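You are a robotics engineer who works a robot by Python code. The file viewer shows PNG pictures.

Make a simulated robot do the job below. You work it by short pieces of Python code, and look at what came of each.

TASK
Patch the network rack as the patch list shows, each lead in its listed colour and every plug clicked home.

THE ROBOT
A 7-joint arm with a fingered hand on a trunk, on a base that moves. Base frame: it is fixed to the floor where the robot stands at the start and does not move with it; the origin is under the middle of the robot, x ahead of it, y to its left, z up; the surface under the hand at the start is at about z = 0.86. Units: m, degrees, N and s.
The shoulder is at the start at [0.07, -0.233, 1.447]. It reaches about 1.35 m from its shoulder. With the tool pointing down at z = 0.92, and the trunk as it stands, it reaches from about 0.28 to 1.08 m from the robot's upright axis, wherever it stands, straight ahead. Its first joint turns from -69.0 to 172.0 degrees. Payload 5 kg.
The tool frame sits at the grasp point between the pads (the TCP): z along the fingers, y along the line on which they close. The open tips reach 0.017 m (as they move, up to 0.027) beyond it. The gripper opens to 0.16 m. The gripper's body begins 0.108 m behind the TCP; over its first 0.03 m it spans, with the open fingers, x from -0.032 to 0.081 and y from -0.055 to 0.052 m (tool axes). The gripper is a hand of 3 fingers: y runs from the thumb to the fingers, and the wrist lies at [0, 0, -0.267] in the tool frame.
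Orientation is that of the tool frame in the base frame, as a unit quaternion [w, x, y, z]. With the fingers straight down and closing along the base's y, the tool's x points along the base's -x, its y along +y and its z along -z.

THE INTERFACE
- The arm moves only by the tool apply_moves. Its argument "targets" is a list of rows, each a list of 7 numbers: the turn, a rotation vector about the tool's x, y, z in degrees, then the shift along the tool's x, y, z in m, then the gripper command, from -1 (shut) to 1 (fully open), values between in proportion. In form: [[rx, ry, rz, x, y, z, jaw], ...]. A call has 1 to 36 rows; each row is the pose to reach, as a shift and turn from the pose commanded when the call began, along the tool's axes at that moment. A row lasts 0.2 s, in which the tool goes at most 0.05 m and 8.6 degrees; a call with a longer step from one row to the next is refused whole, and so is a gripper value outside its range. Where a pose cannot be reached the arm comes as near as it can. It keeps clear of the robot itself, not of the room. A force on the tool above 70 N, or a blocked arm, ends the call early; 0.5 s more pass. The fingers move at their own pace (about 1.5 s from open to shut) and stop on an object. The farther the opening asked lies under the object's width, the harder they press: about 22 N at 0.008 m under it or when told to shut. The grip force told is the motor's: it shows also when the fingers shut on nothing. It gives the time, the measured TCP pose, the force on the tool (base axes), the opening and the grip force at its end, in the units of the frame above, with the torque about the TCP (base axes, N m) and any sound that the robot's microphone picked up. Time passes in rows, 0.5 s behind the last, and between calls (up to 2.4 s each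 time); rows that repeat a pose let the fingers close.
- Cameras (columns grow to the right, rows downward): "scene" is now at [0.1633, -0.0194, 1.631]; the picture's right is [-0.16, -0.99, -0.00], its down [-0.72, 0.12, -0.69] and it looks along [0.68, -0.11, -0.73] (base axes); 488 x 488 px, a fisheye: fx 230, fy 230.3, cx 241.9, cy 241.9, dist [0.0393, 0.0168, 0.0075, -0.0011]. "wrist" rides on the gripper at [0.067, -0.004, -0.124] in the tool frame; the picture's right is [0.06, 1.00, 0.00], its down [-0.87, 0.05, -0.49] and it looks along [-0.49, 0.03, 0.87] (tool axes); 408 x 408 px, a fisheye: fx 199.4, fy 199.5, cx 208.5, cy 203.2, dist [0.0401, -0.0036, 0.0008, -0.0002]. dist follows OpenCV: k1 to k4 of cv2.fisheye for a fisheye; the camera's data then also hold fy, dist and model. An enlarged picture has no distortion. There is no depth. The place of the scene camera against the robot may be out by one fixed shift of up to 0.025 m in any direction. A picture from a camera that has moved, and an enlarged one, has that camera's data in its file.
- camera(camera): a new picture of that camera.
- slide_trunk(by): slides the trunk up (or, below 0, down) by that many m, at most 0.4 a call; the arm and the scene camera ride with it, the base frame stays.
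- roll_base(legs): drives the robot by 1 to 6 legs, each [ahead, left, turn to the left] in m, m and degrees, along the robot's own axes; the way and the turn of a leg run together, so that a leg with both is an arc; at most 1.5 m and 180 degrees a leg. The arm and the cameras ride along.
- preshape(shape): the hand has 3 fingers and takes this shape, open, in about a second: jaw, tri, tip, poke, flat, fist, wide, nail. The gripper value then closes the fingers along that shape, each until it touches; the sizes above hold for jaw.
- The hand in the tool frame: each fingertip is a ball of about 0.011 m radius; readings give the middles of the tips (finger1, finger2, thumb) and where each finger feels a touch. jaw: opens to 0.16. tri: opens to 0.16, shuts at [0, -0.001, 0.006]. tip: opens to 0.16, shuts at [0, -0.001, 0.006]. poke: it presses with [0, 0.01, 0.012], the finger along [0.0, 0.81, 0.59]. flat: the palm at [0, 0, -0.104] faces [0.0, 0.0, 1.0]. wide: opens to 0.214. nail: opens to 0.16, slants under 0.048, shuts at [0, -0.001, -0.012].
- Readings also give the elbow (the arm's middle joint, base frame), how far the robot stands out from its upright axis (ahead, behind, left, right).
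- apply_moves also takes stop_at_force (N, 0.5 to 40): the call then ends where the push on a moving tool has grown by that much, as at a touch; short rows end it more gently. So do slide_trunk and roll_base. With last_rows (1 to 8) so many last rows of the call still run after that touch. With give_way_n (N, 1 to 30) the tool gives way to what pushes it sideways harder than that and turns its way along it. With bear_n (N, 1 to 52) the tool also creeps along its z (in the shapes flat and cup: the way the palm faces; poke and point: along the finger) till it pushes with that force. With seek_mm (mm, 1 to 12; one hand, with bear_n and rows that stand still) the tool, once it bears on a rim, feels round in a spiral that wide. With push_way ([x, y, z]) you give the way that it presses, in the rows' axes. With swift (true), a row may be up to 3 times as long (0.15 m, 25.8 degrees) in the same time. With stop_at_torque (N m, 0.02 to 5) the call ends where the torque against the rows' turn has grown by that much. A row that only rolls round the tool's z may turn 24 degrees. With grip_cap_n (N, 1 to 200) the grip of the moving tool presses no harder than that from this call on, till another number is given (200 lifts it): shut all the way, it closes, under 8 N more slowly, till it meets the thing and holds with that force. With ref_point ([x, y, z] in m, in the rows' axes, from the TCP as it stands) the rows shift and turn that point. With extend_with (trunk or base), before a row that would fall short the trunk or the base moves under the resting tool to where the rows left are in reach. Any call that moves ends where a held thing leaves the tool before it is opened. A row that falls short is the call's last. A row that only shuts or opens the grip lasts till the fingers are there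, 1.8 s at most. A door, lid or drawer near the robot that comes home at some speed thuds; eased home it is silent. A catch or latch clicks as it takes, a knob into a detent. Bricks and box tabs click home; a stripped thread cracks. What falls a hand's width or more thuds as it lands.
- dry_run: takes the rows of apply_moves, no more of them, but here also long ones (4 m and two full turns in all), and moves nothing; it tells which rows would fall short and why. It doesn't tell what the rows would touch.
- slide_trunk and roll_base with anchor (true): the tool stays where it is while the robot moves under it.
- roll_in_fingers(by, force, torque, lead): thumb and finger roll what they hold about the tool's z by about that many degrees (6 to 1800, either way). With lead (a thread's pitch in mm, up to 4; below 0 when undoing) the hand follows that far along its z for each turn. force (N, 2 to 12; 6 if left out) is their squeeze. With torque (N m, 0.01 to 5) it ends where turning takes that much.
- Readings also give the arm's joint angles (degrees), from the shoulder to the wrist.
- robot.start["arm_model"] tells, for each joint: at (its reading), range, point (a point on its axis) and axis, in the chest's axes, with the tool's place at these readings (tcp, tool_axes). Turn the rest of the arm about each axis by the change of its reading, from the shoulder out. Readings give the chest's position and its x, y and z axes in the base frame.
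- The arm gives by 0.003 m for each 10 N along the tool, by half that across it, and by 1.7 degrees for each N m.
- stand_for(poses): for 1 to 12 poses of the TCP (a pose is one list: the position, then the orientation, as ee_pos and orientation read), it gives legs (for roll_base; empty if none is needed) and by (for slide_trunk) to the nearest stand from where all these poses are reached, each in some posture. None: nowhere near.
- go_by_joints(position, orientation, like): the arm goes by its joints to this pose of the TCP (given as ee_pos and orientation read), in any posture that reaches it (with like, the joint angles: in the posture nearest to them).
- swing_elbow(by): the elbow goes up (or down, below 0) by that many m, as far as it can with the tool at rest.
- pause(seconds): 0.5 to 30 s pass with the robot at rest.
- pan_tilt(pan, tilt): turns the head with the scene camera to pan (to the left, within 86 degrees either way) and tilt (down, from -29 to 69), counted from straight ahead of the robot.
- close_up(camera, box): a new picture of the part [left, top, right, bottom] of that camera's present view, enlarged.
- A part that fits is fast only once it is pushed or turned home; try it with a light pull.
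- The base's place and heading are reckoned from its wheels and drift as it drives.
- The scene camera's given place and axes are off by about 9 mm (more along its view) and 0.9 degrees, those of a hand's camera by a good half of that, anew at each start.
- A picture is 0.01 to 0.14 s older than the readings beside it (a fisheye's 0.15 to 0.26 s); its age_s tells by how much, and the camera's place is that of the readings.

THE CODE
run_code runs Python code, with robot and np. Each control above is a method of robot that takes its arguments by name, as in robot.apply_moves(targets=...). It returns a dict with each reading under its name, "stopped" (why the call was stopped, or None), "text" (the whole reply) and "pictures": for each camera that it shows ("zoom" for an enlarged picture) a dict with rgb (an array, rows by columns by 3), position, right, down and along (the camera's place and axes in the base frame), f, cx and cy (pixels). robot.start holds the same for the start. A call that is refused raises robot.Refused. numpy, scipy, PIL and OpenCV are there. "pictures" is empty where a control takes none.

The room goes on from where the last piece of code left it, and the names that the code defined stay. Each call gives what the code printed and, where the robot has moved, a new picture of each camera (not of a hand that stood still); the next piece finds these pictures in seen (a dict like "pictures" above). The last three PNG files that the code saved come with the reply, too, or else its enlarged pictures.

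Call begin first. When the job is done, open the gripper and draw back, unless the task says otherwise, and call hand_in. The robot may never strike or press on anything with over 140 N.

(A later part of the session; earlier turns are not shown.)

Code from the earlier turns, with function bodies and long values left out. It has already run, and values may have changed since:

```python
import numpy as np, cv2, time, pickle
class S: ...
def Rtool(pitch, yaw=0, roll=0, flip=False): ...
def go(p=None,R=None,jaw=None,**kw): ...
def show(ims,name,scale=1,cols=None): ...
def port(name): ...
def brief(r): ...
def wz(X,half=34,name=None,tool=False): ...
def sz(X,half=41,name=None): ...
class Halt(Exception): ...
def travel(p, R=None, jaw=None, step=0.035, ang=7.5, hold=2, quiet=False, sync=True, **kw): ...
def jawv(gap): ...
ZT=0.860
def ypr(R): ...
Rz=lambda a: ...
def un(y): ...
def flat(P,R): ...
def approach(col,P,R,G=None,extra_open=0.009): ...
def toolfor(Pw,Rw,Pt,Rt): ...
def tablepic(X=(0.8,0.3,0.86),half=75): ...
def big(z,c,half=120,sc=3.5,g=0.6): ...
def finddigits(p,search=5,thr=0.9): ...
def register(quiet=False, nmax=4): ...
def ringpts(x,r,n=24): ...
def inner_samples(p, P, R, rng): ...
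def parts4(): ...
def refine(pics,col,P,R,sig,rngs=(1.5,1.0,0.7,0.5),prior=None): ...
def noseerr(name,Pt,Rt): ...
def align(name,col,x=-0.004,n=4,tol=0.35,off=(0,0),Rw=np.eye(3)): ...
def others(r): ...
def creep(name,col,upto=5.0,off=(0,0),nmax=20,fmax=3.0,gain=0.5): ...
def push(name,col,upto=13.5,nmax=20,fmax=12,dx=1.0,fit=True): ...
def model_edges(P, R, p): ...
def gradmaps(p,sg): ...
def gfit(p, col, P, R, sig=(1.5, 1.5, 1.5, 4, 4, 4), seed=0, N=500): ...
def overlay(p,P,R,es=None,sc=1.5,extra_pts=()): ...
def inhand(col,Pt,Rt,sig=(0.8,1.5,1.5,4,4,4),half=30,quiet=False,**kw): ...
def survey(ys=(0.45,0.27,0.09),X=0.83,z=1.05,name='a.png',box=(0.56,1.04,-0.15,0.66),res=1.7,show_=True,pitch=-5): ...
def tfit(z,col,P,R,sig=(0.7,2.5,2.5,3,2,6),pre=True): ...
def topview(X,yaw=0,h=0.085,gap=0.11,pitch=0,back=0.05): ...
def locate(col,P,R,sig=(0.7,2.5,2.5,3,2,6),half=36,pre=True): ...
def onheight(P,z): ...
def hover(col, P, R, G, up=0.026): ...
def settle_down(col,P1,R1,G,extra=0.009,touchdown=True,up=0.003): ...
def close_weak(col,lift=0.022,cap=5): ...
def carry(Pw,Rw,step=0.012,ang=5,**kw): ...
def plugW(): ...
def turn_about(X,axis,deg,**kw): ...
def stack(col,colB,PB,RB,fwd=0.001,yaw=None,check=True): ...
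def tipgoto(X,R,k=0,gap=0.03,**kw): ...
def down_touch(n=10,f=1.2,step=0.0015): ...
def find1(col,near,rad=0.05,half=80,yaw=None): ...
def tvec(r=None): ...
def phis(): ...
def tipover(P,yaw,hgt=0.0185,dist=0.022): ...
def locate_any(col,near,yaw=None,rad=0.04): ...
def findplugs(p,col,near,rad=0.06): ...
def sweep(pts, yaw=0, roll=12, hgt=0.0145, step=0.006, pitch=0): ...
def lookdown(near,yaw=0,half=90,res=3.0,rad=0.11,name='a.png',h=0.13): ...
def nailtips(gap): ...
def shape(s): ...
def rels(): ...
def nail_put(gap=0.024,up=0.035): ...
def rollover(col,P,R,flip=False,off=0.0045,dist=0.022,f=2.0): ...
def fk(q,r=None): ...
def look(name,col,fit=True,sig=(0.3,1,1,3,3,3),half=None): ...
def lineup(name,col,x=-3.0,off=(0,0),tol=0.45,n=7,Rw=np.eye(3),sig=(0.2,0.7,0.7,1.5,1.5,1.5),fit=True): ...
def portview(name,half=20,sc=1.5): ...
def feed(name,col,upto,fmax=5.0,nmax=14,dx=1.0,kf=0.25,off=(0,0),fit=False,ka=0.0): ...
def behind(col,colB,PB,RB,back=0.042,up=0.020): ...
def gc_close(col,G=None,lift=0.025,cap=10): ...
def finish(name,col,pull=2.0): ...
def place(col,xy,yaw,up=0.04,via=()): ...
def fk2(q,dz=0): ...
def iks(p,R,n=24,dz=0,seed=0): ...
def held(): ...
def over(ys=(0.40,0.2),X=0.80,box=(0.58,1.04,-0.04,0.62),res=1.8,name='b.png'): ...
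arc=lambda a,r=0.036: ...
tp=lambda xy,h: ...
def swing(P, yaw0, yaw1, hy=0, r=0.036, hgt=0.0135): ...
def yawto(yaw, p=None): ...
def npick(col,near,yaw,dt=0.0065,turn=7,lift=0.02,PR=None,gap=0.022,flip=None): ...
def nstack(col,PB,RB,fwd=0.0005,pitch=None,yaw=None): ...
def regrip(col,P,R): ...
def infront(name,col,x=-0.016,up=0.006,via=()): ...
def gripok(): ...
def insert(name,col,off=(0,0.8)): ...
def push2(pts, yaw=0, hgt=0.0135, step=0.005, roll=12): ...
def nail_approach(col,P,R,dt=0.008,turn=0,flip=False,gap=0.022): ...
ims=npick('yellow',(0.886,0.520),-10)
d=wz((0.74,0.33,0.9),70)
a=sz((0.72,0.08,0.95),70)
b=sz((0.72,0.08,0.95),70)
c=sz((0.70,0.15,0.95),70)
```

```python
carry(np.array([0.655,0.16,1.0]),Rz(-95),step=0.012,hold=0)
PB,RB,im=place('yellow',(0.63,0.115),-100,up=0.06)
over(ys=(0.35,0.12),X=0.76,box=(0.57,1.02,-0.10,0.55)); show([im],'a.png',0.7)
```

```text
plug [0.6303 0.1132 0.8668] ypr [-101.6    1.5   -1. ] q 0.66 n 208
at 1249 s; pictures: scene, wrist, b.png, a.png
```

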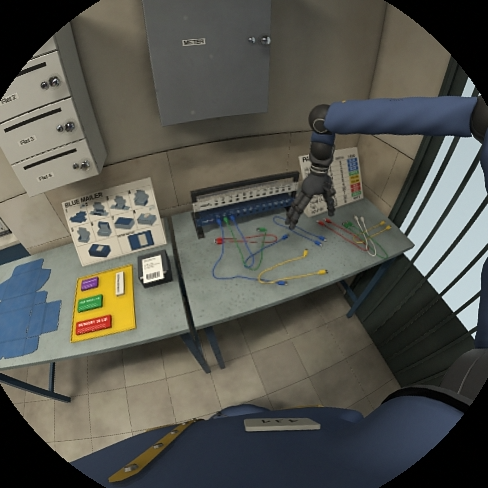

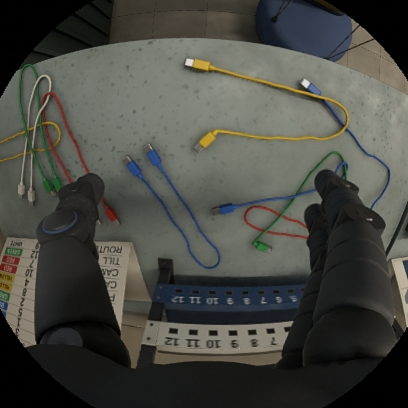

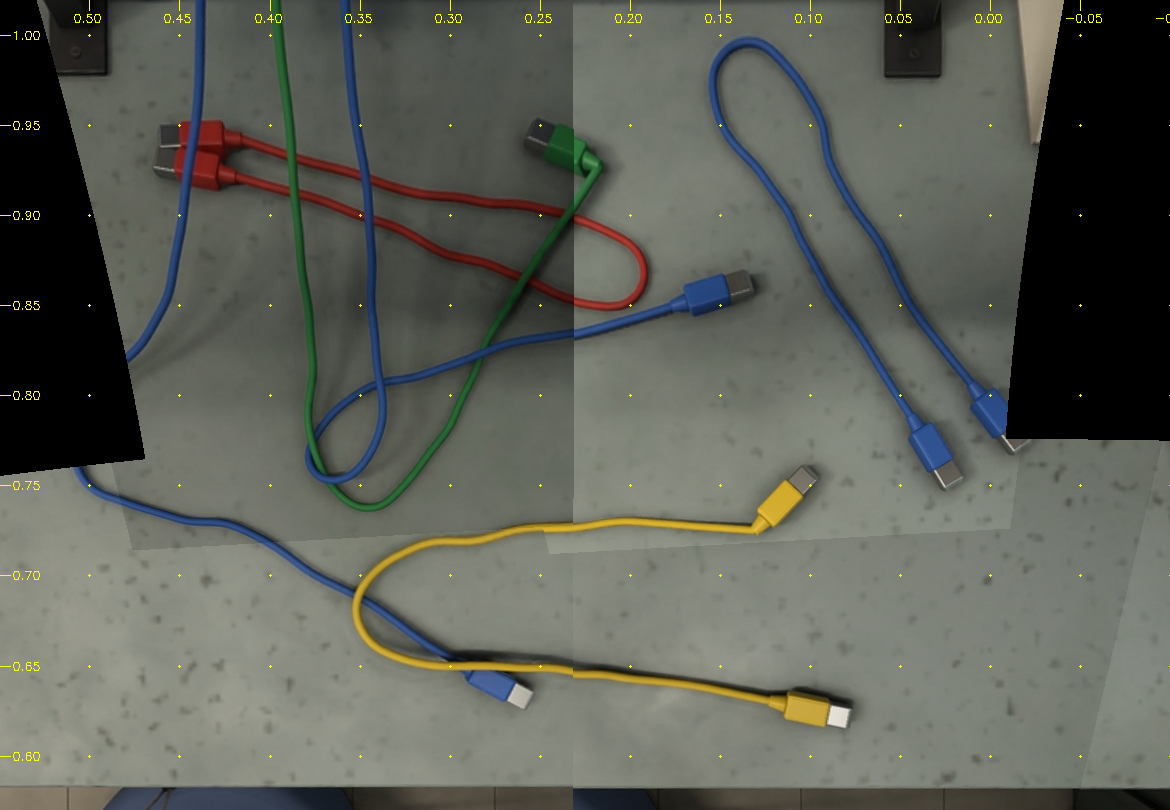

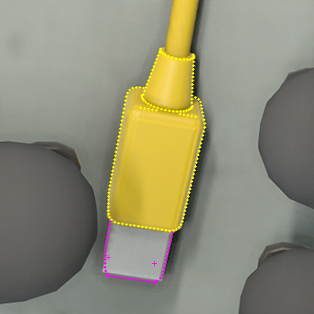

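```python
topview((0.739,0.115),-47); P,R,im0=locate_any('yellow',(0.739,0.115),-47)
if abs(ypr(R)[2])<30:
    c=swing(P,ypr(R)[0],-80)
    ims=npick('yellow',c,-85); print(held(),rels())
    show([im0]+ims,'a.png',0.8)
else: show([im0],'a.png')
```

```text
plug [0.7321 0.1251 0.8647] ypr [-44.    0.2  -0.4] q 0.71
plug [0.7276 0.1168 0.866 ] ypr [-91.1   0.2   0.1] q 0.76
plug [0.7275 0.1174 0.867 ] ypr [-90.9   1.9  -0. ] q 0.65 n 204
 down True F [-0.2 -0.2  3.1] [ 9.7  9.7 11.4] [[1.2, -2.2, 10.8], None, [-0.4, 0.0, 11.9]]
plug W [0.7279 0.1184 0.8669] ypr [-90.9   1.8   0. ] q 0.68 n 197 
 tips in plug [[-12.2, 18.1, 2.4], [18.5, 23.4, 3.4], [8.4, -22.9, 4.7]]
 shut p=[0.7282 0.1118 0.8591] F=[0.4 0.  3.5] M=[ 0.   -0.04  0.04] gap=0.0073 g=10.2 elbY=-0.10 stop=None [[-1.4, -7.9, 3.8], [0.4, -6.8, 2.9], [-1.7, 10.2, 1.3]]
 lifted p=[0.7268 0.1123 0.8768] F=[ 0.6 -0.7 -0.5] M=[ 0.   -0.01  0.01] gap=0.0064 g=10.2 elbY=-0.10 stop=None [[-1.5, -8.1, 2.3], [0.3, -8.9, -0.6], [-1.5, 10.1, 2.0]]
plug W [0.7266 0.1186 0.8858] ypr [-90.2   2.1  -1.1] q 0.58 n 126 
 tips in plug [[-10.3, 11.0, 2.3], [19.5, 15.9, 3.9], [8.1, -17.1, 4.0]]
True [[-1.5, -8.1, 2.3], [0.3, -8.9, -0.6], [-1.5, 10.1, 2.0]]
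at 1279 s; pictures: scene, wrist, a.png
```

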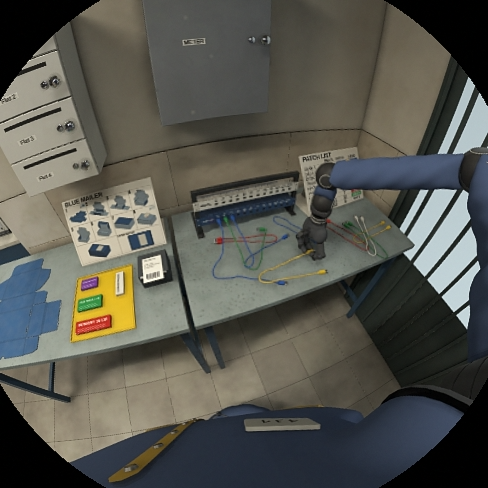

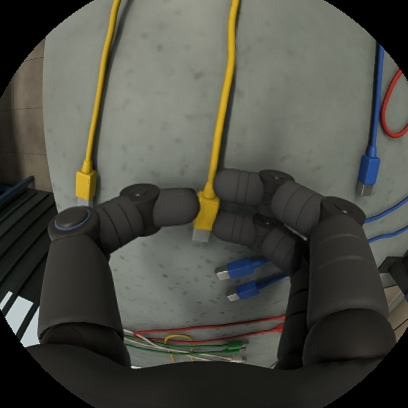

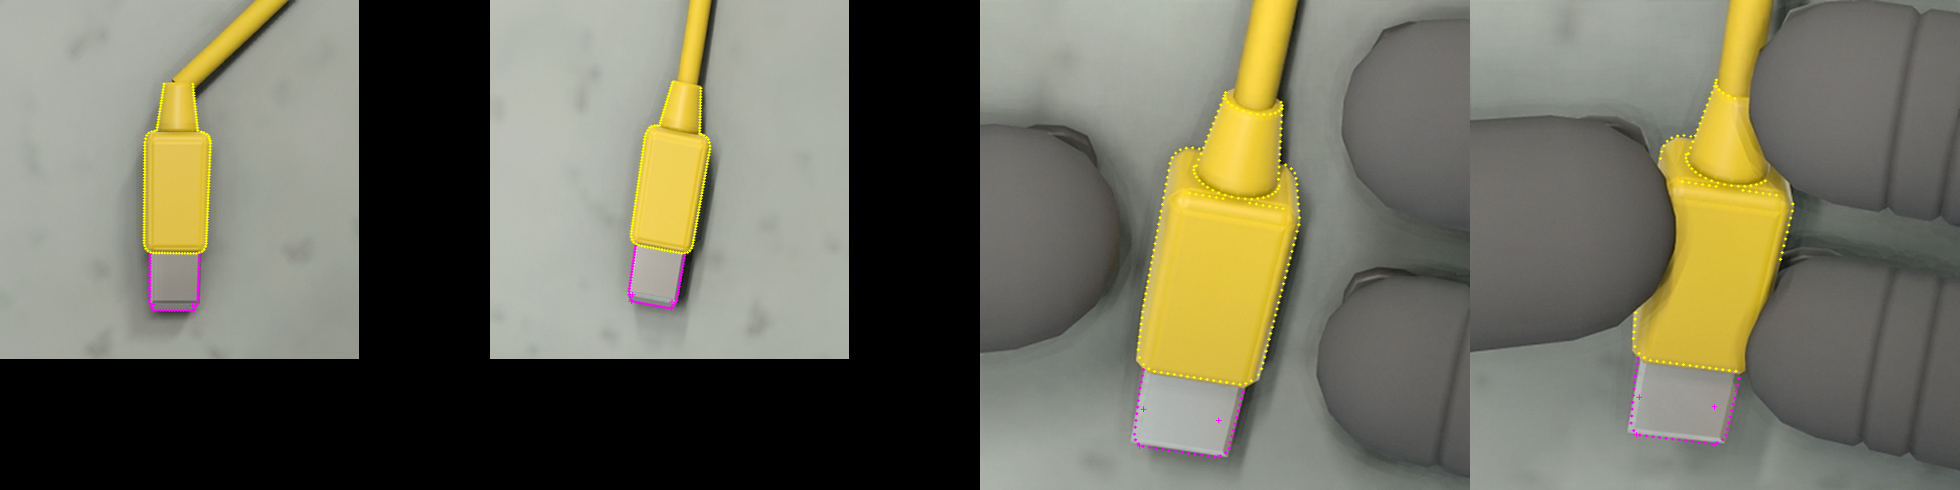

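```python
src='''
def tostand(col,colB,rearB,yawB,yaw=None,via=(),back=0.065):
    y=float(np.clip(yawB,-64,45)) if yaw is None else yaw
    for v in via: carry(np.array(v[:3]),Rz(v[3]),step=0.015,hold=0)
    carry(np.array([rearB[0],rearB[1],ZT+0.028])-Rz(y)@[back,0,0],Rz(y),step=0.015)
    if not held(): raise Halt('plug lost')
    S.Pt,S.Rt,im,z=inhand(col,S.Pt,S.Rt,sig=(0.5,1.5,1.5,4,4,4),half=40)
    PB,RB,im2=locate_any(colB,np.array([rearB[0],rearB[1],0])+Rz(yawB)@[0.011,0,0],yawB,rad=0.035); S.ped=(PB,RB)
    return PB,RB,[im,im2]
def stackit(col,PB,RB,yaw=None):
    a=ypr(RB); y=float(np.clip(a[0],-64,45)) if yaw is None else yaw
    if abs(a[2])>12 or abs(y-a[0])>22: raise Halt('stand askew')
    P,R,ims=nstack(col,PB,RB,yaw=y)
    if abs(ypr(R)[2])>12: show(ims,'a.png'); raise Halt('plug askew')
    return P,R,ims
'''
open('h50.py','w').write(src); exec(src)
GC=dict(theta=55,f1=[-8,13.5,0.0],th=[4.5,-18,0.8])
PB,RB,i1=tostand('yellow','blue',(0.853,0.167),-73,via=[(0.77,0.20,ZT+0.03,-75)])
P,R,i2=stackit('yellow',PB,RB)
i3=regrip('yellow',P,R)
show(i1+i2+i3,'a.png',0.8,3)
```

```text
plug W [0.8232 0.2241 0.8887] ypr [-63.9   1.6  -0.4] q 0.63 n 125 
 tips in plug [[-10.3, 11.2, 1.6], [19.5, 15.9, 3.9], [7.9, -17.0, 3.4]]
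plug [0.8529 0.166  0.8666] ypr [-71.9   1.8   0.2] q 0.47
 down True p=[0.8545 0.1608 0.8716] F=[ 0.2 -0.1  2. ] M=[ 0.03 -0.    0.  ] gap=0.0065 g=9.5 elbY=-0.02 stop=None plug [-0.6  1.5  2.3]
plug [0.8514 0.1654 0.8798] ypr [-53.6   2.5  -1. ] q 0.56 n 205
plug [0.8511 0.1657 0.8794] ypr [-52.4   1.2  -0.3] q 0.64 n 205
 on top [-0.6  0.8  0.8]
plug [0.8494 0.1645 0.8789] ypr [-52.4  -0.5   0.3] q 0.61 n 165
 hover shift [-0.  -2.   0.1]
 tips [[-7.7, 17.4, 4.3], [4.5, -23.4, 1.9]] mend [-0.2  0.7 -2.7] F [ 0.3  0.2 -0.1] [] q 0.60
plug W [0.8496 0.1637 0.8781] ypr [-52.1  -0.8   0.8] q 0.60 n 166 
 tips in plug [[-8.3, 17.3, 1.3], [10.9, 11.4, 23.8], [3.9, -23.5, -1.3]]
 F [-0.1 -0.3 -0.2] []
at 1306 s; pictures: scene, wrist, a.png
```

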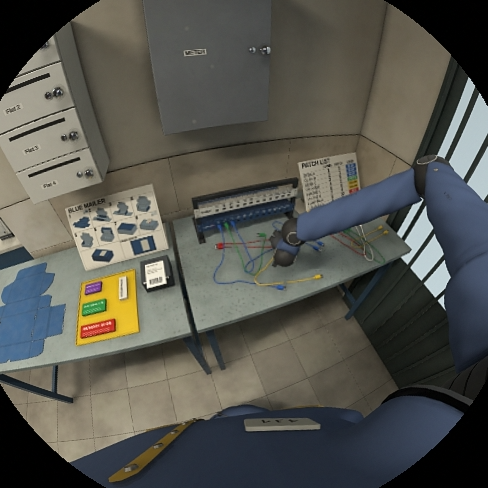

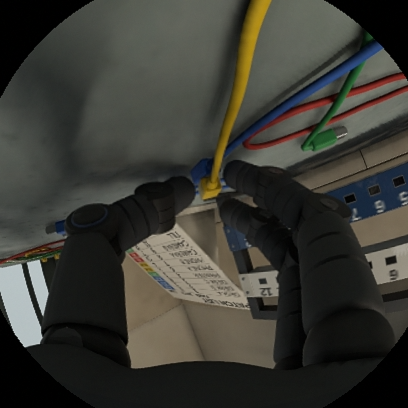

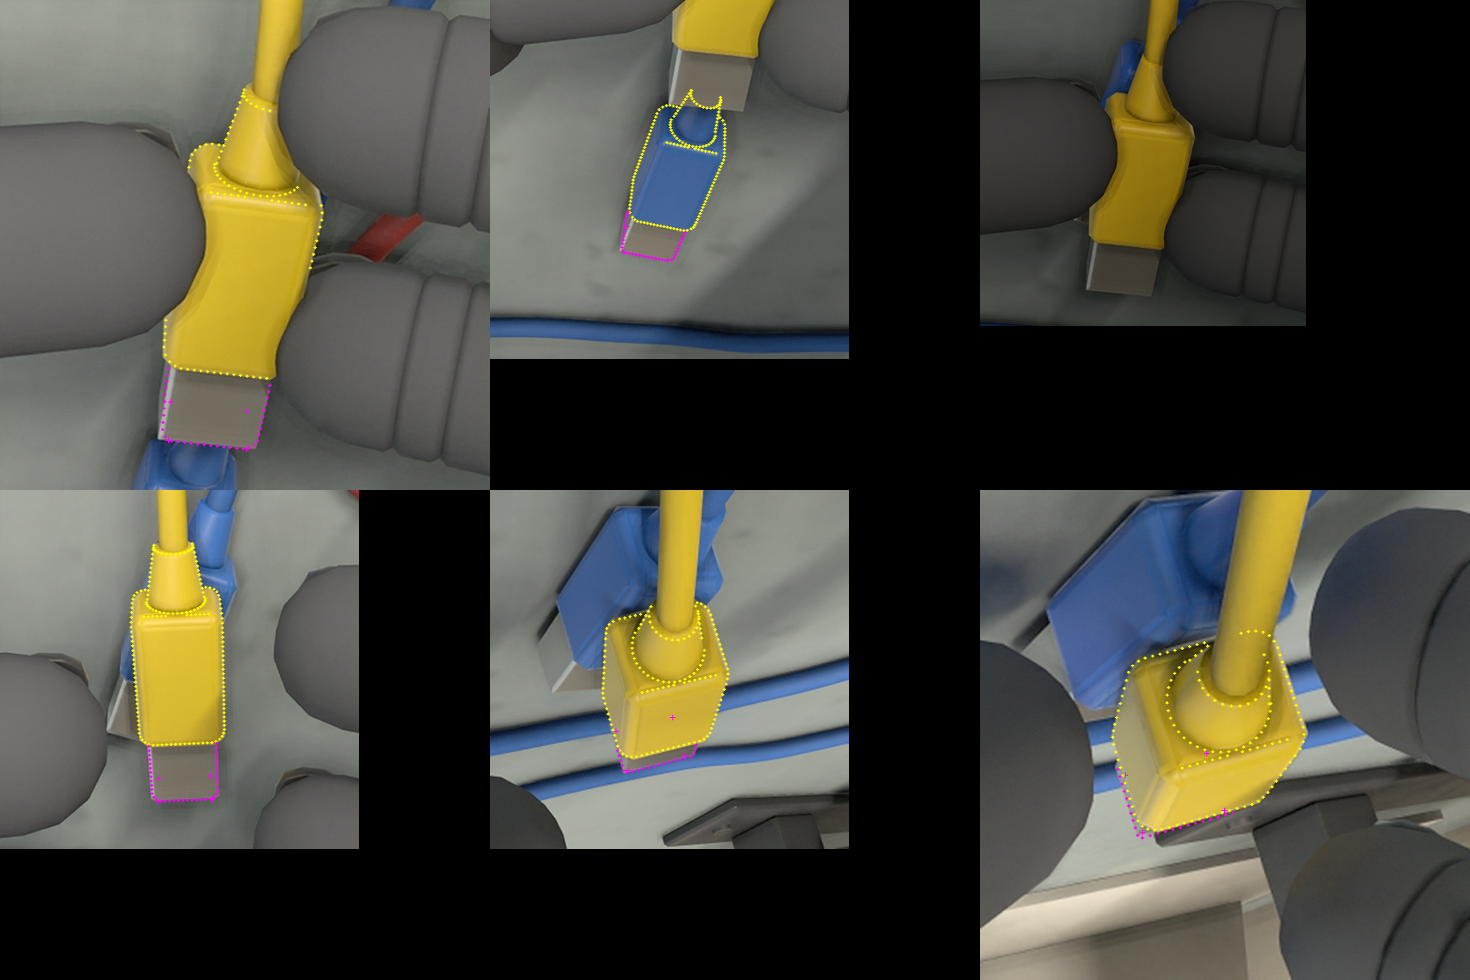

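```python
src='''
def gripok():
    t=(S.tips-S.Pt)@S.Rt*1000; ok=-9<t[0,0]<-3 and abs(t[0,2])<4.5 and -1.5<t[2,0]<7 and abs(t[2,2])<4 and S.fit['q']>0.40 and held()
    if not ok: print('grip doubtful',np.round(t,1).tolist(),S.fit['q'])
    return ok
def feed(name,col,upto,fmax=5.0,nmax=14,dx=1.0,kf=0.25,off=(0,0),fit=False,ka=0.0):
    e=noseerr(name,S.Pt,S.Rt); log=[]; res='n'
    for i in range(nmax):
        contact=np.linalg.norm(S.F)>1.0 or e[0]>0.5
        if contact:
            lat=np.clip(kf*np.where(np.abs(S.F[1:])>0.5,S.F[1:],0),-0.7,0.7)
            if ka: a=ypr(S.R@S.Rt); lat=lat+np.clip(ka*np.array([a[0],-a[1]]),-0.4,0.4)
        else: lat=-0.4*(e[1:]-np.array(off))
        r=go(S.cp+np.r_[dx,lat]/1000,hold=2,quiet=True); e=look(name,col,fit=fit,sig=(0.3,1,1,3,3,3)); log.append('%.1f/%.1f'%(e[0],-S.F[0]))
        if any('heard' in l for l in others(r)): res='snap' if any('snap' in l or 'click' in l for l in others(r)) else 'heard'; break
        if r['stopped']: res='stopped'; break
        if e[0]>=upto: res='deep'; break
        if -S.F[0]>fmax: res='force'; break
    print('  feed mm/N',' '.join(log),'->',res,'nose',np.round(e,1),ypr(S.R@S.Rt),'F',np.round(S.F,1),others(r))
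    return res
def insert(name,col,off=(0,0.8)):
    ims=[]
    ok=lineup(name,col,x=-2.5,off=off,tol=0.75,n=4); ims.append(S.im)
    if not gripok(): return 'grip',ims
    go(jaw=jawv(0.001),hold=0,grip_cap_n=15,quiet=True); look(name,col)
    res=feed(name,col,upto=5.0,fmax=6.5,off=off,fit=True,ka=0.15); e=noseerr(name,S.Pt,S.Rt)
    if e[0]<3.3 or np.abs(ypr(S.R@S.Rt)[:2]).max()>5: ims.append(S.im); return 'stuck',ims
    if res!='snap': res=feed(name,col,upto=14.0,fmax=17,off=off,fit=True,ka=0.15,nmax=14,dx=1.4)
    ims.append(S.im)
    if res!='snap': return res,ims
    ok=finish(name,col); ims.append(S.im); return ('done' if ok else 'no hold'),ims
def plugin(name,col,via=()):
    ims=gc_close(col)[1:]; res='grip'
    if gripok():
        infront(name,col,via=via); res,i2=insert(name,col); ims+=i2
    print(res)
    if res=='done': travel([0.87,port(name)[1]-0.04,max(1.05,port(name)[2]+0.09)],Rtool(10),jaw=jawv(0.06),quiet=True)
    show(ims,'a.png',0.6,4); return res
'''
open('h51.py','w').write(src); exec(src)
res=plugin('S4','yellow')
if res=='done': over(ys=(0.38,0.14),X=0.78,box=(0.57,1.02,-0.08,0.58))
```

```text
before [[-8.3, 17.3, 1.3], [10.9, 11.4, 23.8], [3.9, -23.5, -1.3]]
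 shut p=[0.8439 0.1615 0.8878] F=[-0.   0.1  0.5] M=[-0.01 -0.01  0.05] gap=0.0015 g=10.3 elbY=-0.03 stop=None [[-3.4, -6.6, -1.1], [6.4, -5.1, 13.0], [3.5, 8.5, 3.8]]
plug W [0.8504 0.1643 0.879 ] ypr [-48.8  -2.1  -7.4] q 0.62 n 61 
 tips in plug [[-5.7, 11.8, 0.3], [10.3, -6.2, 19.7], [0.9, -16.4, 0.6]]
 lifted p=[0.8454 0.1623 0.9129] F=[-0.2  0.6  0. ] M=[0.01 0.   0.01] gap=0.0014 g=9.5 elbY=-0.05 stop=None [[-3.6, -7.3, -0.3], [6.0, -2.2, 11.9], [3.9, 8.3, 3.7]]
plug W [0.8523 0.1655 0.9038] ypr [-48.4  -1.7 -11.1] q 0.63 n 61 
 tips in plug [[-5.6, 11.3, 1.1], [10.3, -9.5, 18.2], [0.9, -16.9, -0.3]]
 front [-16.2   3.7  -0.1] [ 1.2 -0.1 -1.4] p=[0.9451 0.3205 0.936 ] F=[0.1 0.3 0. ] M=[-0.   -0.03  0.02] gap=0.0011 g=10.7 elbY=-0.08 stop=None [[-3.3, -6.3, 0.5], [6.2, -4.3, 7.9], [3.0, 8.5, 3.0]] q 0.66
  line [-16.2   3.6  -0.2] [ 1.1  0.1 -1.6] F [0.1 0.3 0. ] reg 13 q 0.66
  line [-7.  -0.3  0.3] [-0.2 -0.2  0.1] F [ 0.1 -0.1 -0.3] reg 9 q 0.68
  line [-2.4  0.3  1.8] [-0.4 -1.2 -0.5] F [-0.1  0.1 -0.2] reg 9 q 0.63
  line [-2.6  0.2  1.9] [-0.4 -1.2 -1.2] F [-0.5  0.1 -0.2] reg 9 q 0.64
  line [-2.3  0.7  0.3]
  feed mm/N -1.6/-0.1 0.1/0.3 0.1/0.4 1.2/0.7 1.9/1.9 3.2/4.1 3.4/4.7 4.8/4.7 5.6/4.1 -> deep nose [5.6 0.  1.2] [-0.3 -2.5 -4.9] F [-4.1 -0.7 -0.2] []
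  feed mm/N 6.8/7.2 7.6/7.7 8.3/10.2 8.6/11.0 9.4/13.6 12.0/10.3 -> snap nose [12.   0.5  0.8] [-0.4 -1.  -3.3] F [-10.3  -1.2  -0.9] ['heard: snap']
 pull 3.9 N nose [10.8 -0.3  0.7] after 5 steps []
plug [0.9748 0.3252 0.9294] ypr [ 1.9  0.7 -0.1] q 0.69 n 157
 seated rear [-25.2  -1.3   0.9] [-0.1  0.2  0.1]
done
at 1346 s; pictures: scene, wrist, a.png, b.png
```

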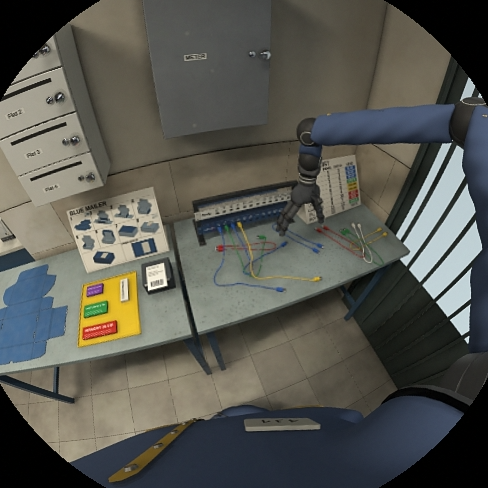

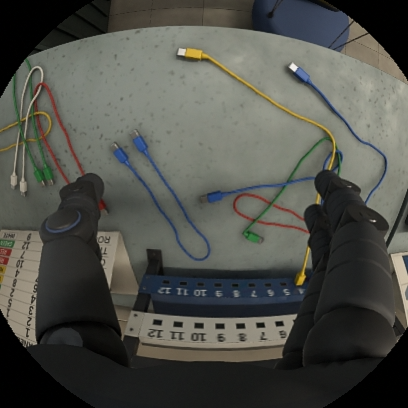

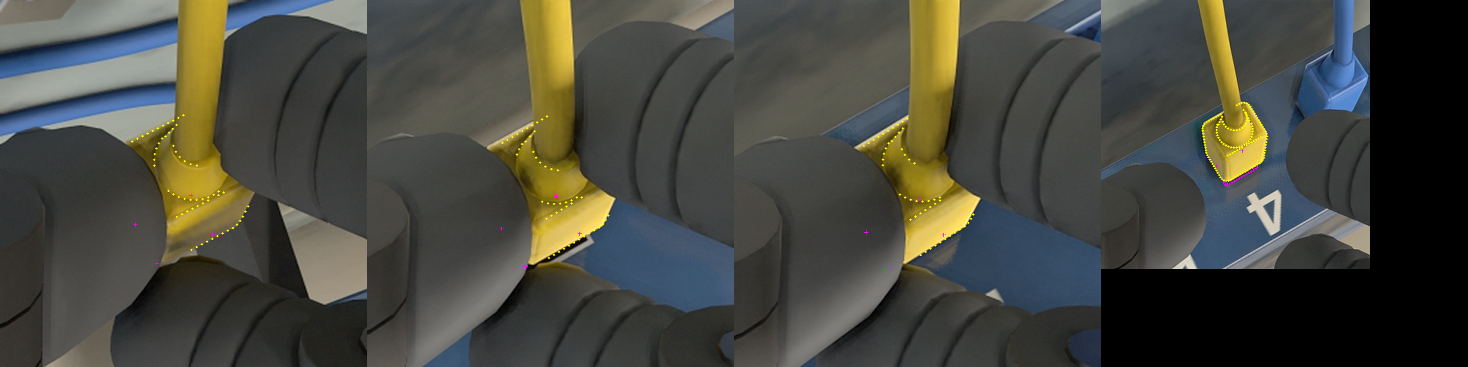

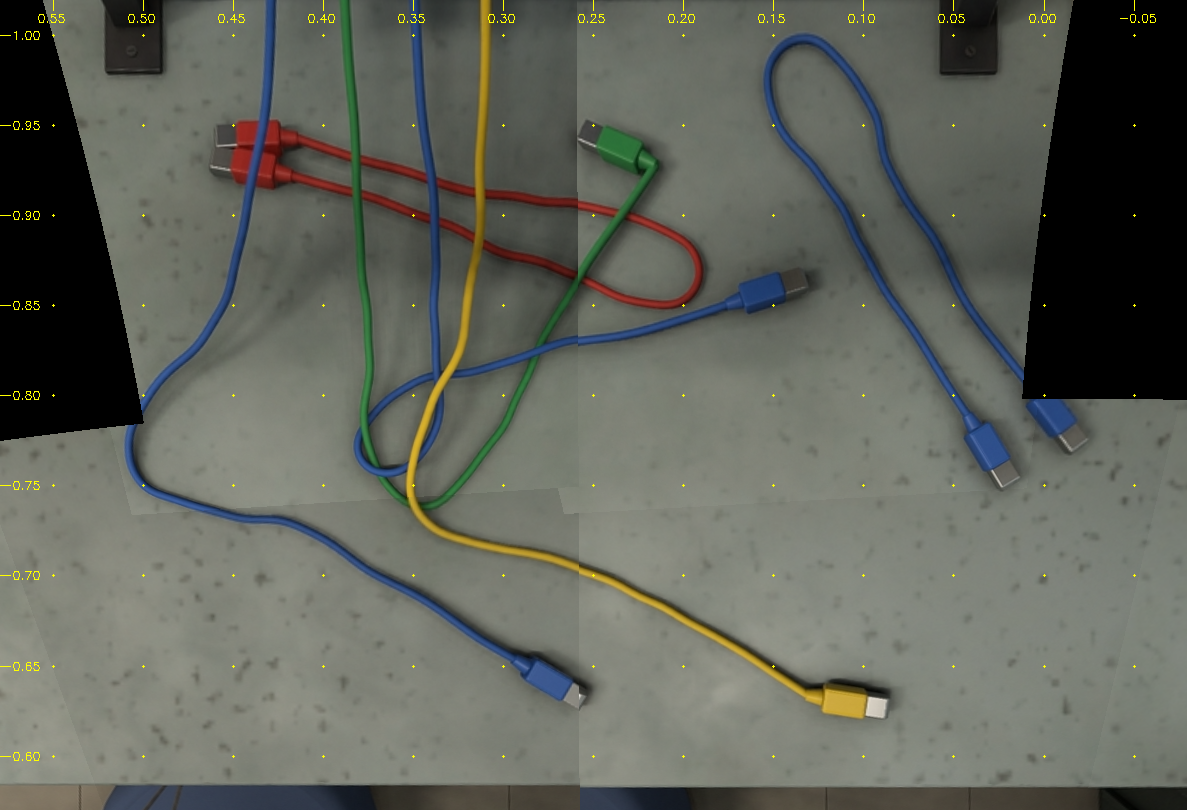

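```python
im=survey(ys=(0.05,-0.12),X=0.76,z=1.08,res=1.8,box=(0.56,1.02,-0.50,0.20),name='b.png',pitch=-3); print(S.elbow)
```

```text
[ 0.361  -0.1123  1.5768]
at 1350 s; pictures: scene, wrist, b.png
```

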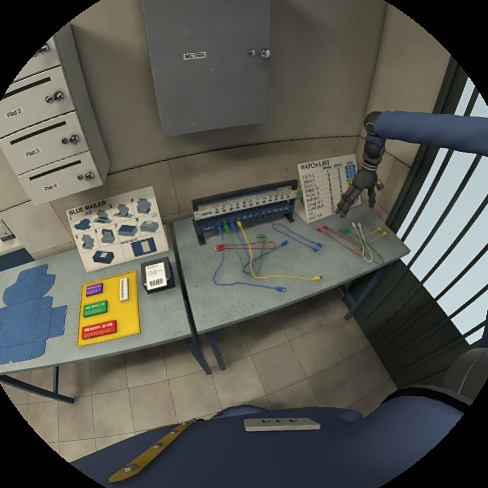

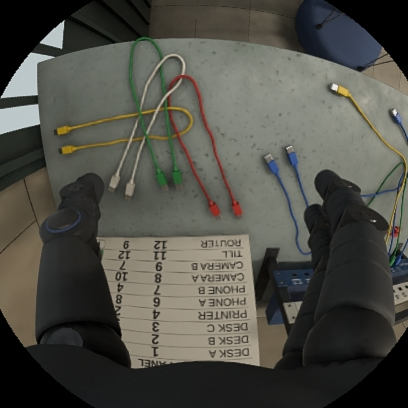

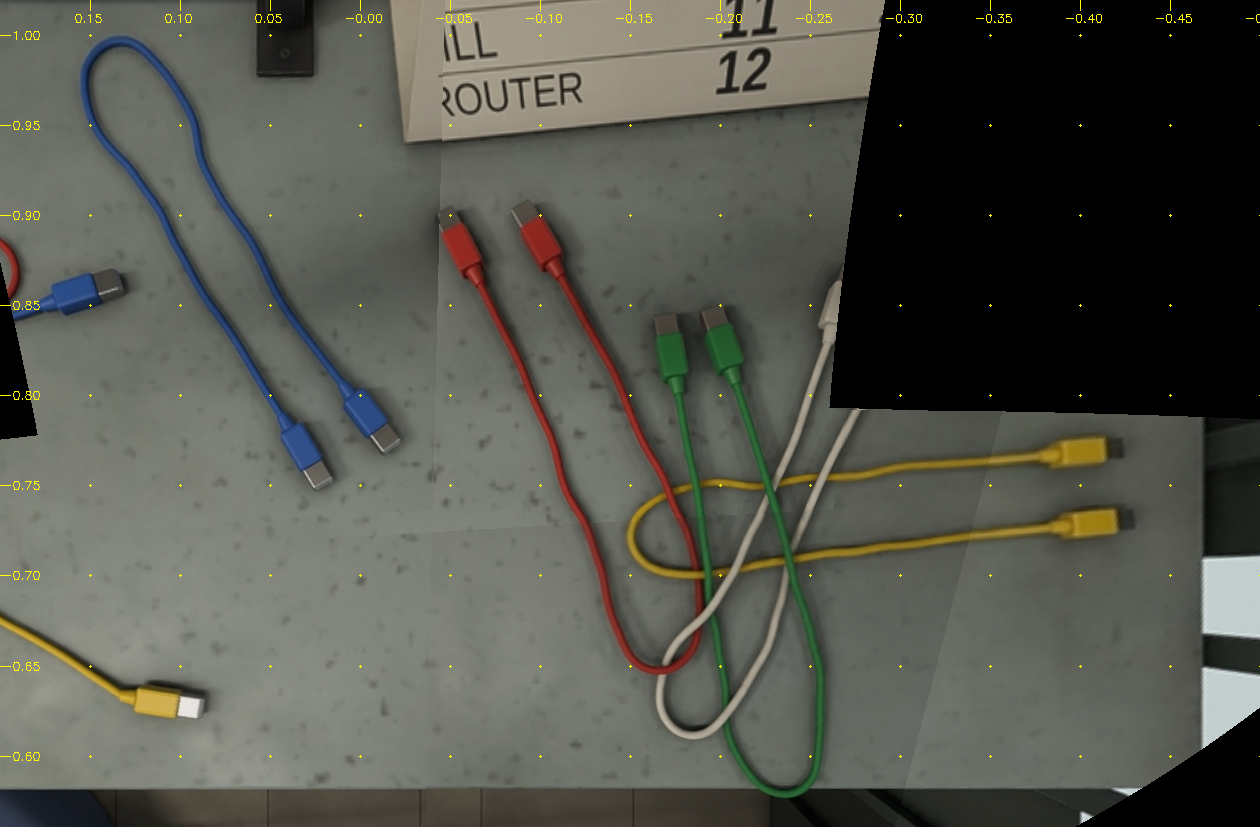

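```python
push2([(0.808,0.033),(0.829,-0.003)],yaw=30,hgt=0.012)
yawto(30); topview((0.80,-0.01),30,h=0.10); z=wz((0.80,0.0,ZT),80); c=findplugs(z,'blue',(0.81,-0.02)); print(c); show([z],'a.png',1.3)
```

```text
push [ 0.   0.  -0.3] [ 0.8272 -0.0054  0.8745] [-0.1 -0.   0. ] None
[(array([ 0.8181, -0.0262,  0.8662]), -139.9930301266183), (array([0.7816, 0.0365, 0.8662]), -160.63973919174504)]
at 1360 s; pictures: scene, wrist, a.png
```

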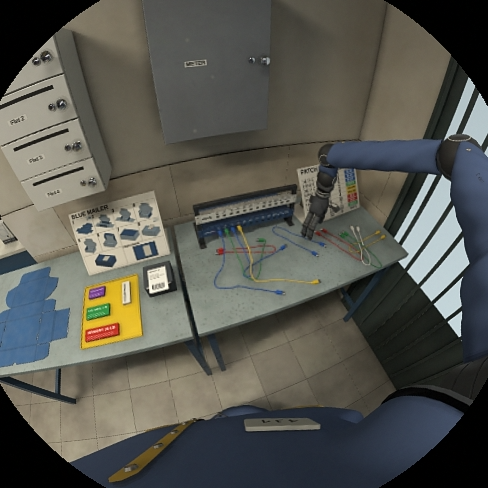

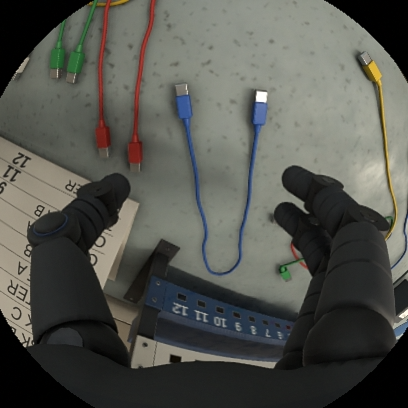

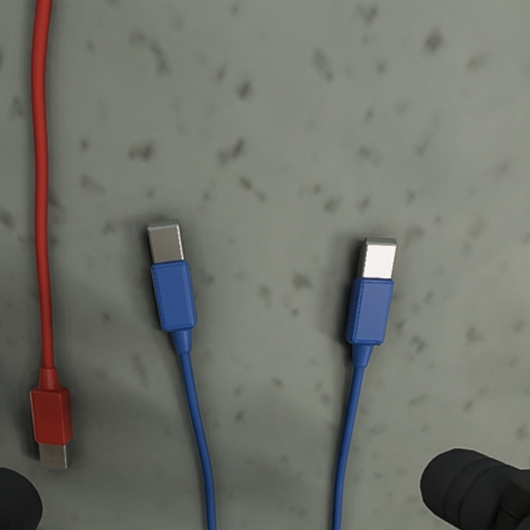

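```python
ims=npick('blue',(0.810,-0.033),-140); print(held(),rels())
if held() and None not in rels():
    carry(np.array([0.77,-0.02,1.0]),Rz(-140),step=0.015,hold=0); carry(np.array([0.74,0.0,1.2]),Rz(-120),step=0.02,hold=0)
    carry(np.array([0.70,0.0,1.42]),Rz(-90),step=0.015,hold=8); print(held(),brief(S.r)); a=sz((0.72,0.08,0.95),70)
    carry(np.array([0.70,0.0,1.36]),Rz(-90),step=0.008,hold=2)
    carry(np.array([0.70,0.10,1.27]),Rz(-90),step=0.01,hold=0); carry(np.array([0.73,0.18,1.14]),Rz(-85),step=0.012,hold=0); carry(np.array([0.79,0.21,0.98]),Rz(-70),step=0.012,hold=2); c=sz((0.72,0.15,0.90),70)
    ims+=[a,c]
show(ims,'a.png',0.8,3)
```

```text
plug [ 0.8175 -0.0274  0.8665] ypr [-140.1   -0.2    1.1] q 0.74
plug [ 0.8189 -0.0263  0.8674] ypr [-140.    -0.1    0.2] q 0.75 n 165
 down True F [-0.9 -0.   4.2] [ 9.   8.3 11.3] [[0.6, -1.9, 9.5], [0.3, -2.6, 8.9], [0.7, -0.4, 12.6]]
plug W [ 0.8181 -0.0263  0.8667] ypr [-140.    -0.5    0.1] q 0.78 n 143 
 tips in plug [[19.2, -23.7, 2.2], [-10.5, -20.1, 1.8], [9.3, 22.3, 4.5]]
 shut p=[ 0.8126 -0.0307  0.8586] F=[-0.6  0.5  4.5] M=[0.03 0.04 0.02] gap=0.0096 g=10.0 elbY=-0.07 stop=None [[-1.1, -4.7, 2.7], [0.3, -5.8, 4.2], [1.6, 8.7, 1.0]]
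 lifted p=[ 0.8126 -0.0301  0.8749] F=[-0.1 -0.  -0.3] M=[0.01 0.01 0.  ] gap=0.0091 g=9.8 elbY=-0.07 stop=None [[-1.0, -7.5, 0.3], [-0.2, -9.2, 3.0], [1.6, 7.9, 1.8]]
plug W [ 0.8171 -0.0254  0.8842] ypr [-138.9    0.     1. ] q 0.68 n 67 
 tips in plug [[19.5, -14.9, 3.1], [-9.7, -11.1, 4.0], [8.7, 15.6, 4.4]]
True [[-1.0, -7.5, 0.3], [-0.2, -9.2, 3.0], [1.6, 7.9, 1.8]]
True p=[ 0.7015 -0.0083  1.4119] F=[ 0.1 -0.1 -0.2] M=[-0.01  0.01 -0.02] gap=0.0087 g=9.8 elbY=-0.07 stop=None
at 1410 s; pictures: scene, wrist, a.png
```

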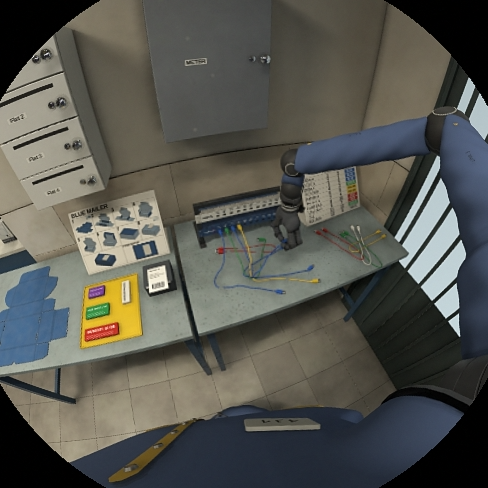

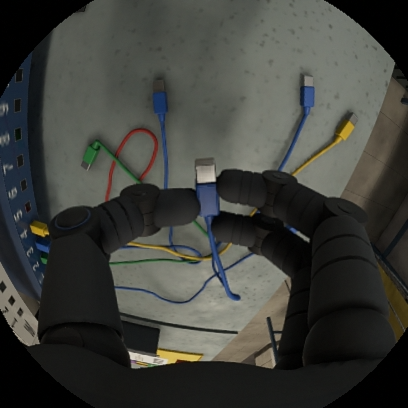

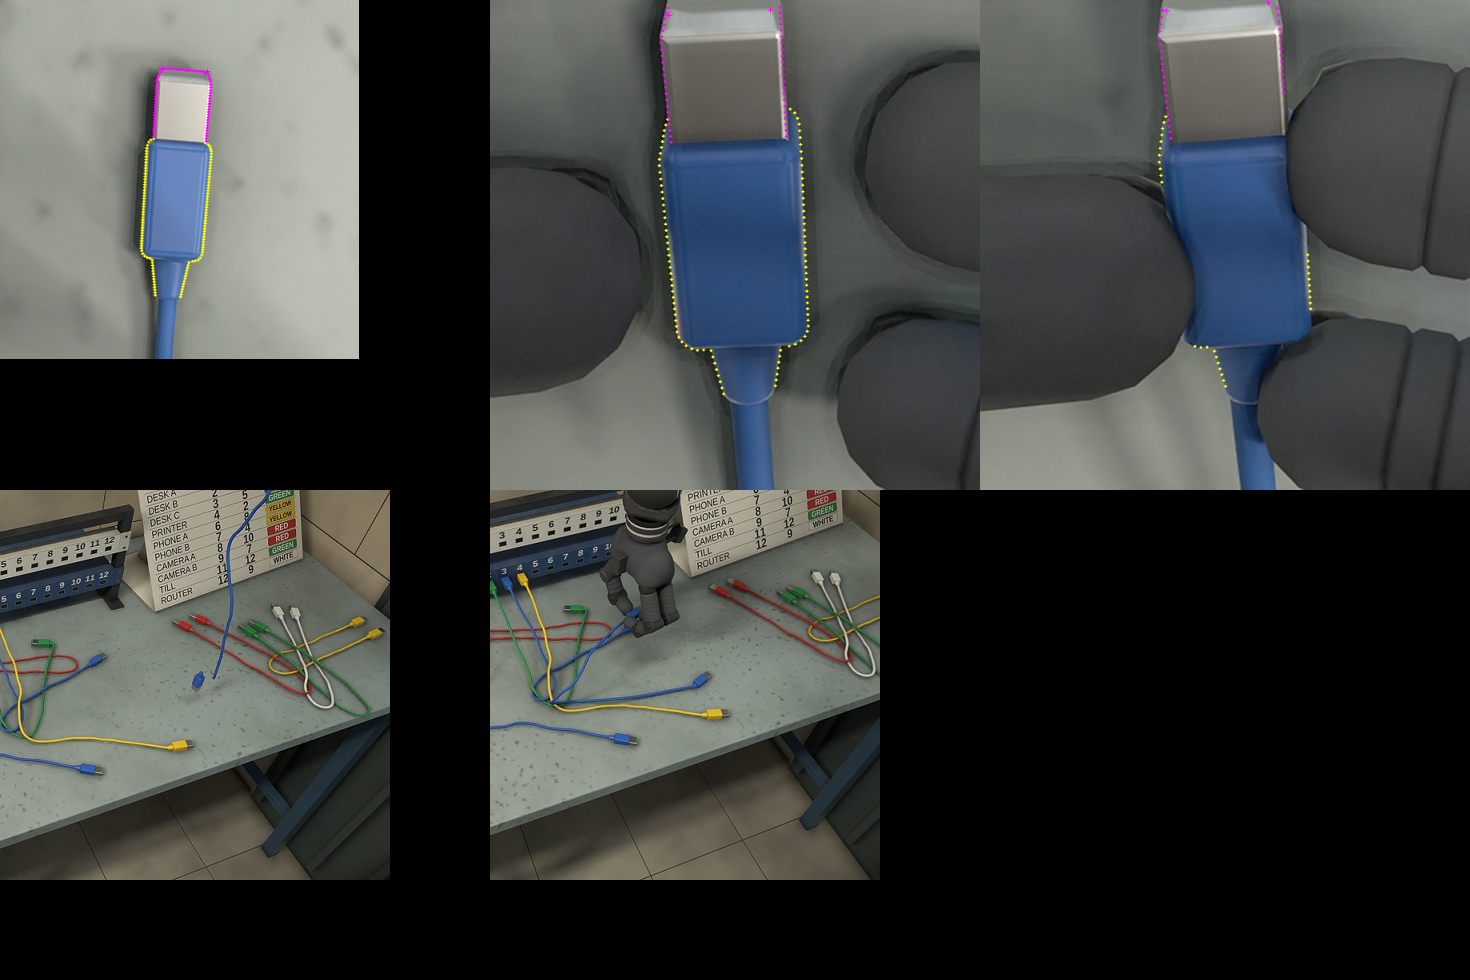

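```python
PB,RB,i1=tostand('blue','blue',(0.853,0.166),-72,yaw=-58)
P,R,i2=stackit('blue',PB,RB,yaw=-58)
i3=regrip('blue',P,R)
show(i1+i2+i3,'c.png',0.55,6)
res=plugin('S5','blue')
if res=='done': over(ys=(0.38,0.14),X=0.78,box=(0.57,1.02,-0.08,0.58))
```

```text
plug W [0.82   0.2204 0.8886] ypr [-58.3  -0.4   1.5] q 0.60 n 69 
 tips in plug [[19.3, -14.9, 4.1], [-9.9, -11.0, 5.3], [8.4, 15.6, 4.5]]
plug [0.853  0.1678 0.8668] ypr [-72.2  -2.7  -0.1] q 0.65
 down True p=[0.8532 0.1615 0.8713] F=[-0.4 -0.2  2.9] M=[ 0.03  0.01 -0.01] gap=0.0089 g=9.7 elbY=0.02 stop=None plug [-0.8  0.5  1.9]
plug [0.8497 0.1675 0.878 ] ypr [-58.7   2.7   0.2] q 0.57 n 161
plug [0.8496 0.1676 0.8775] ypr [-58.6   3.3  -0. ] q 0.58 n 165
 on top [-1.2  1.4 -0.5]
plug [0.8488 0.1673 0.8788] ypr [-56.9   0.2   0.6] q 0.49 n 162
 hover shift [ 0.  -0.8  0.6]
 tips [[-10.1, 17.1, 3.6], [2.7, -22.5, 1.8]] mend [ 1.9  0.4 -2.3] F [0.4 0.2 0.1] [] q 0.52
plug W [0.8504 0.1674 0.8804] ypr [-58.   -0.7  -0.6] q 0.53 n 162 
 tips in plug [[-9.0, 16.8, 1.8], [10.7, 10.3, 23.9], [3.8, -22.8, -0.2]]
 F [-0.2 -0.1  0. ] []
 before [[-9.0, 16.8, 1.8], [10.7, 10.3, 23.9], [3.8, -22.8, -0.2]]
 shut p=[0.8446 0.1664 0.8904] F=[ 0.1 -0.1  0.4] M=[ 0.03 -0.06  0.01] gap=0.0029 g=6.8 elbY=-0.02 stop=None [[-4.9, -5.9, 1.0], [6.2, -3.8, 12.1], [3.1, 10.0, 2.2]]
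plug W [0.8518 0.1687 0.8807] ypr [-57.8  -3.2  -5.3] q 0.53 n 77 
 tips in plug [[-7.8, 10.6, 0.5], [11.0, -5.9, 19.7], [3.1, -18.3, 1.5]]
 lifted p=[0.8448 0.1639 0.913 ] F=[-0.3  0.1  0. ] M=[ 0.03  0.01 -0.01] gap=0.0029 g=8.3 elbY=-0.03 stop=None [[-5.3, -7.6, -0.3], [6.1, -3.7, 11.8], [2.6, 9.0, 3.3]]
plug W [0.8521 0.1661 0.9037] ypr [-55.2  -2.7  -8. ] q 0.59 n 78 
 tips in plug [[-6.9, 12.3, 0.9], [10.6, -6.5, 19.2], [1.0, -17.5, 0.6]]
 front [-16.8   0.2  -1.7] [ 0.4 -0.4 -2.9] p=[0.9444 0.2867 0.9353] F=[-0.  -0.  -0.2] M=[-0.03 -0.02  0.  ] gap=0.0017 g=10.2 elbY=-0.08 stop=None [[-3.3, -6.1, 1.1], [6.0, -5.0, 8.9], [2.3, 9.0, 3.4]] q 0.63
  line [-16.6   0.2  -1.7] [ 0.2 -0.7 -2.9] F [-0.  -0.  -0.2] reg 16 q 0.66
  line [-6.6  0.6 -0.2] [-0.3  0.7 -0.2] F [ 0.1  0.2 -0.3] reg 8 q 0.68
  line [-2.2  0.3 -0.3] [0.2 0.1 0.9] F [0.2 0.2 0.3] reg 9 q 0.66
  line [-1.7  0.2  0.8] [0.1 0.2 1.6] F [-0.2  0.  -0.2] reg 12 q 0.64
  feed mm/N -0.4/-0.0 0.6/0.1 0.8/0.0 2.8/0.7 2.8/1.0 3.8/2.4 4.4/3.6 6.2/2.9 -> deep nose [6.2 0.2 0.4] [ 0.8  1.9 -0.3] F [-2.9 -0.3  1.8] []
  feed mm/N 6.8/4.1 7.7/5.5 8.5/7.4 9.0/9.9 10.0/12.1 12.4/11.0 13.3/9.9 -> snap nose [13.3  1.1  0.5] [ 1.3  0.  -3.6] F [-9.9 -0.4  0.2] ['heard: snap']
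 pull 3.9 N nose [12.4  0.3  0.3] after 5 steps []
plug [0.9751 0.2942 0.9296] ypr [ 2.  1. -0.] q 0.62 n 167
 seated rear [-24.9  -1.1   1.1] [ 0.5  0.1 -0.2]
done
at 1477 s; pictures: scene, wrist, a.png, b.png
```

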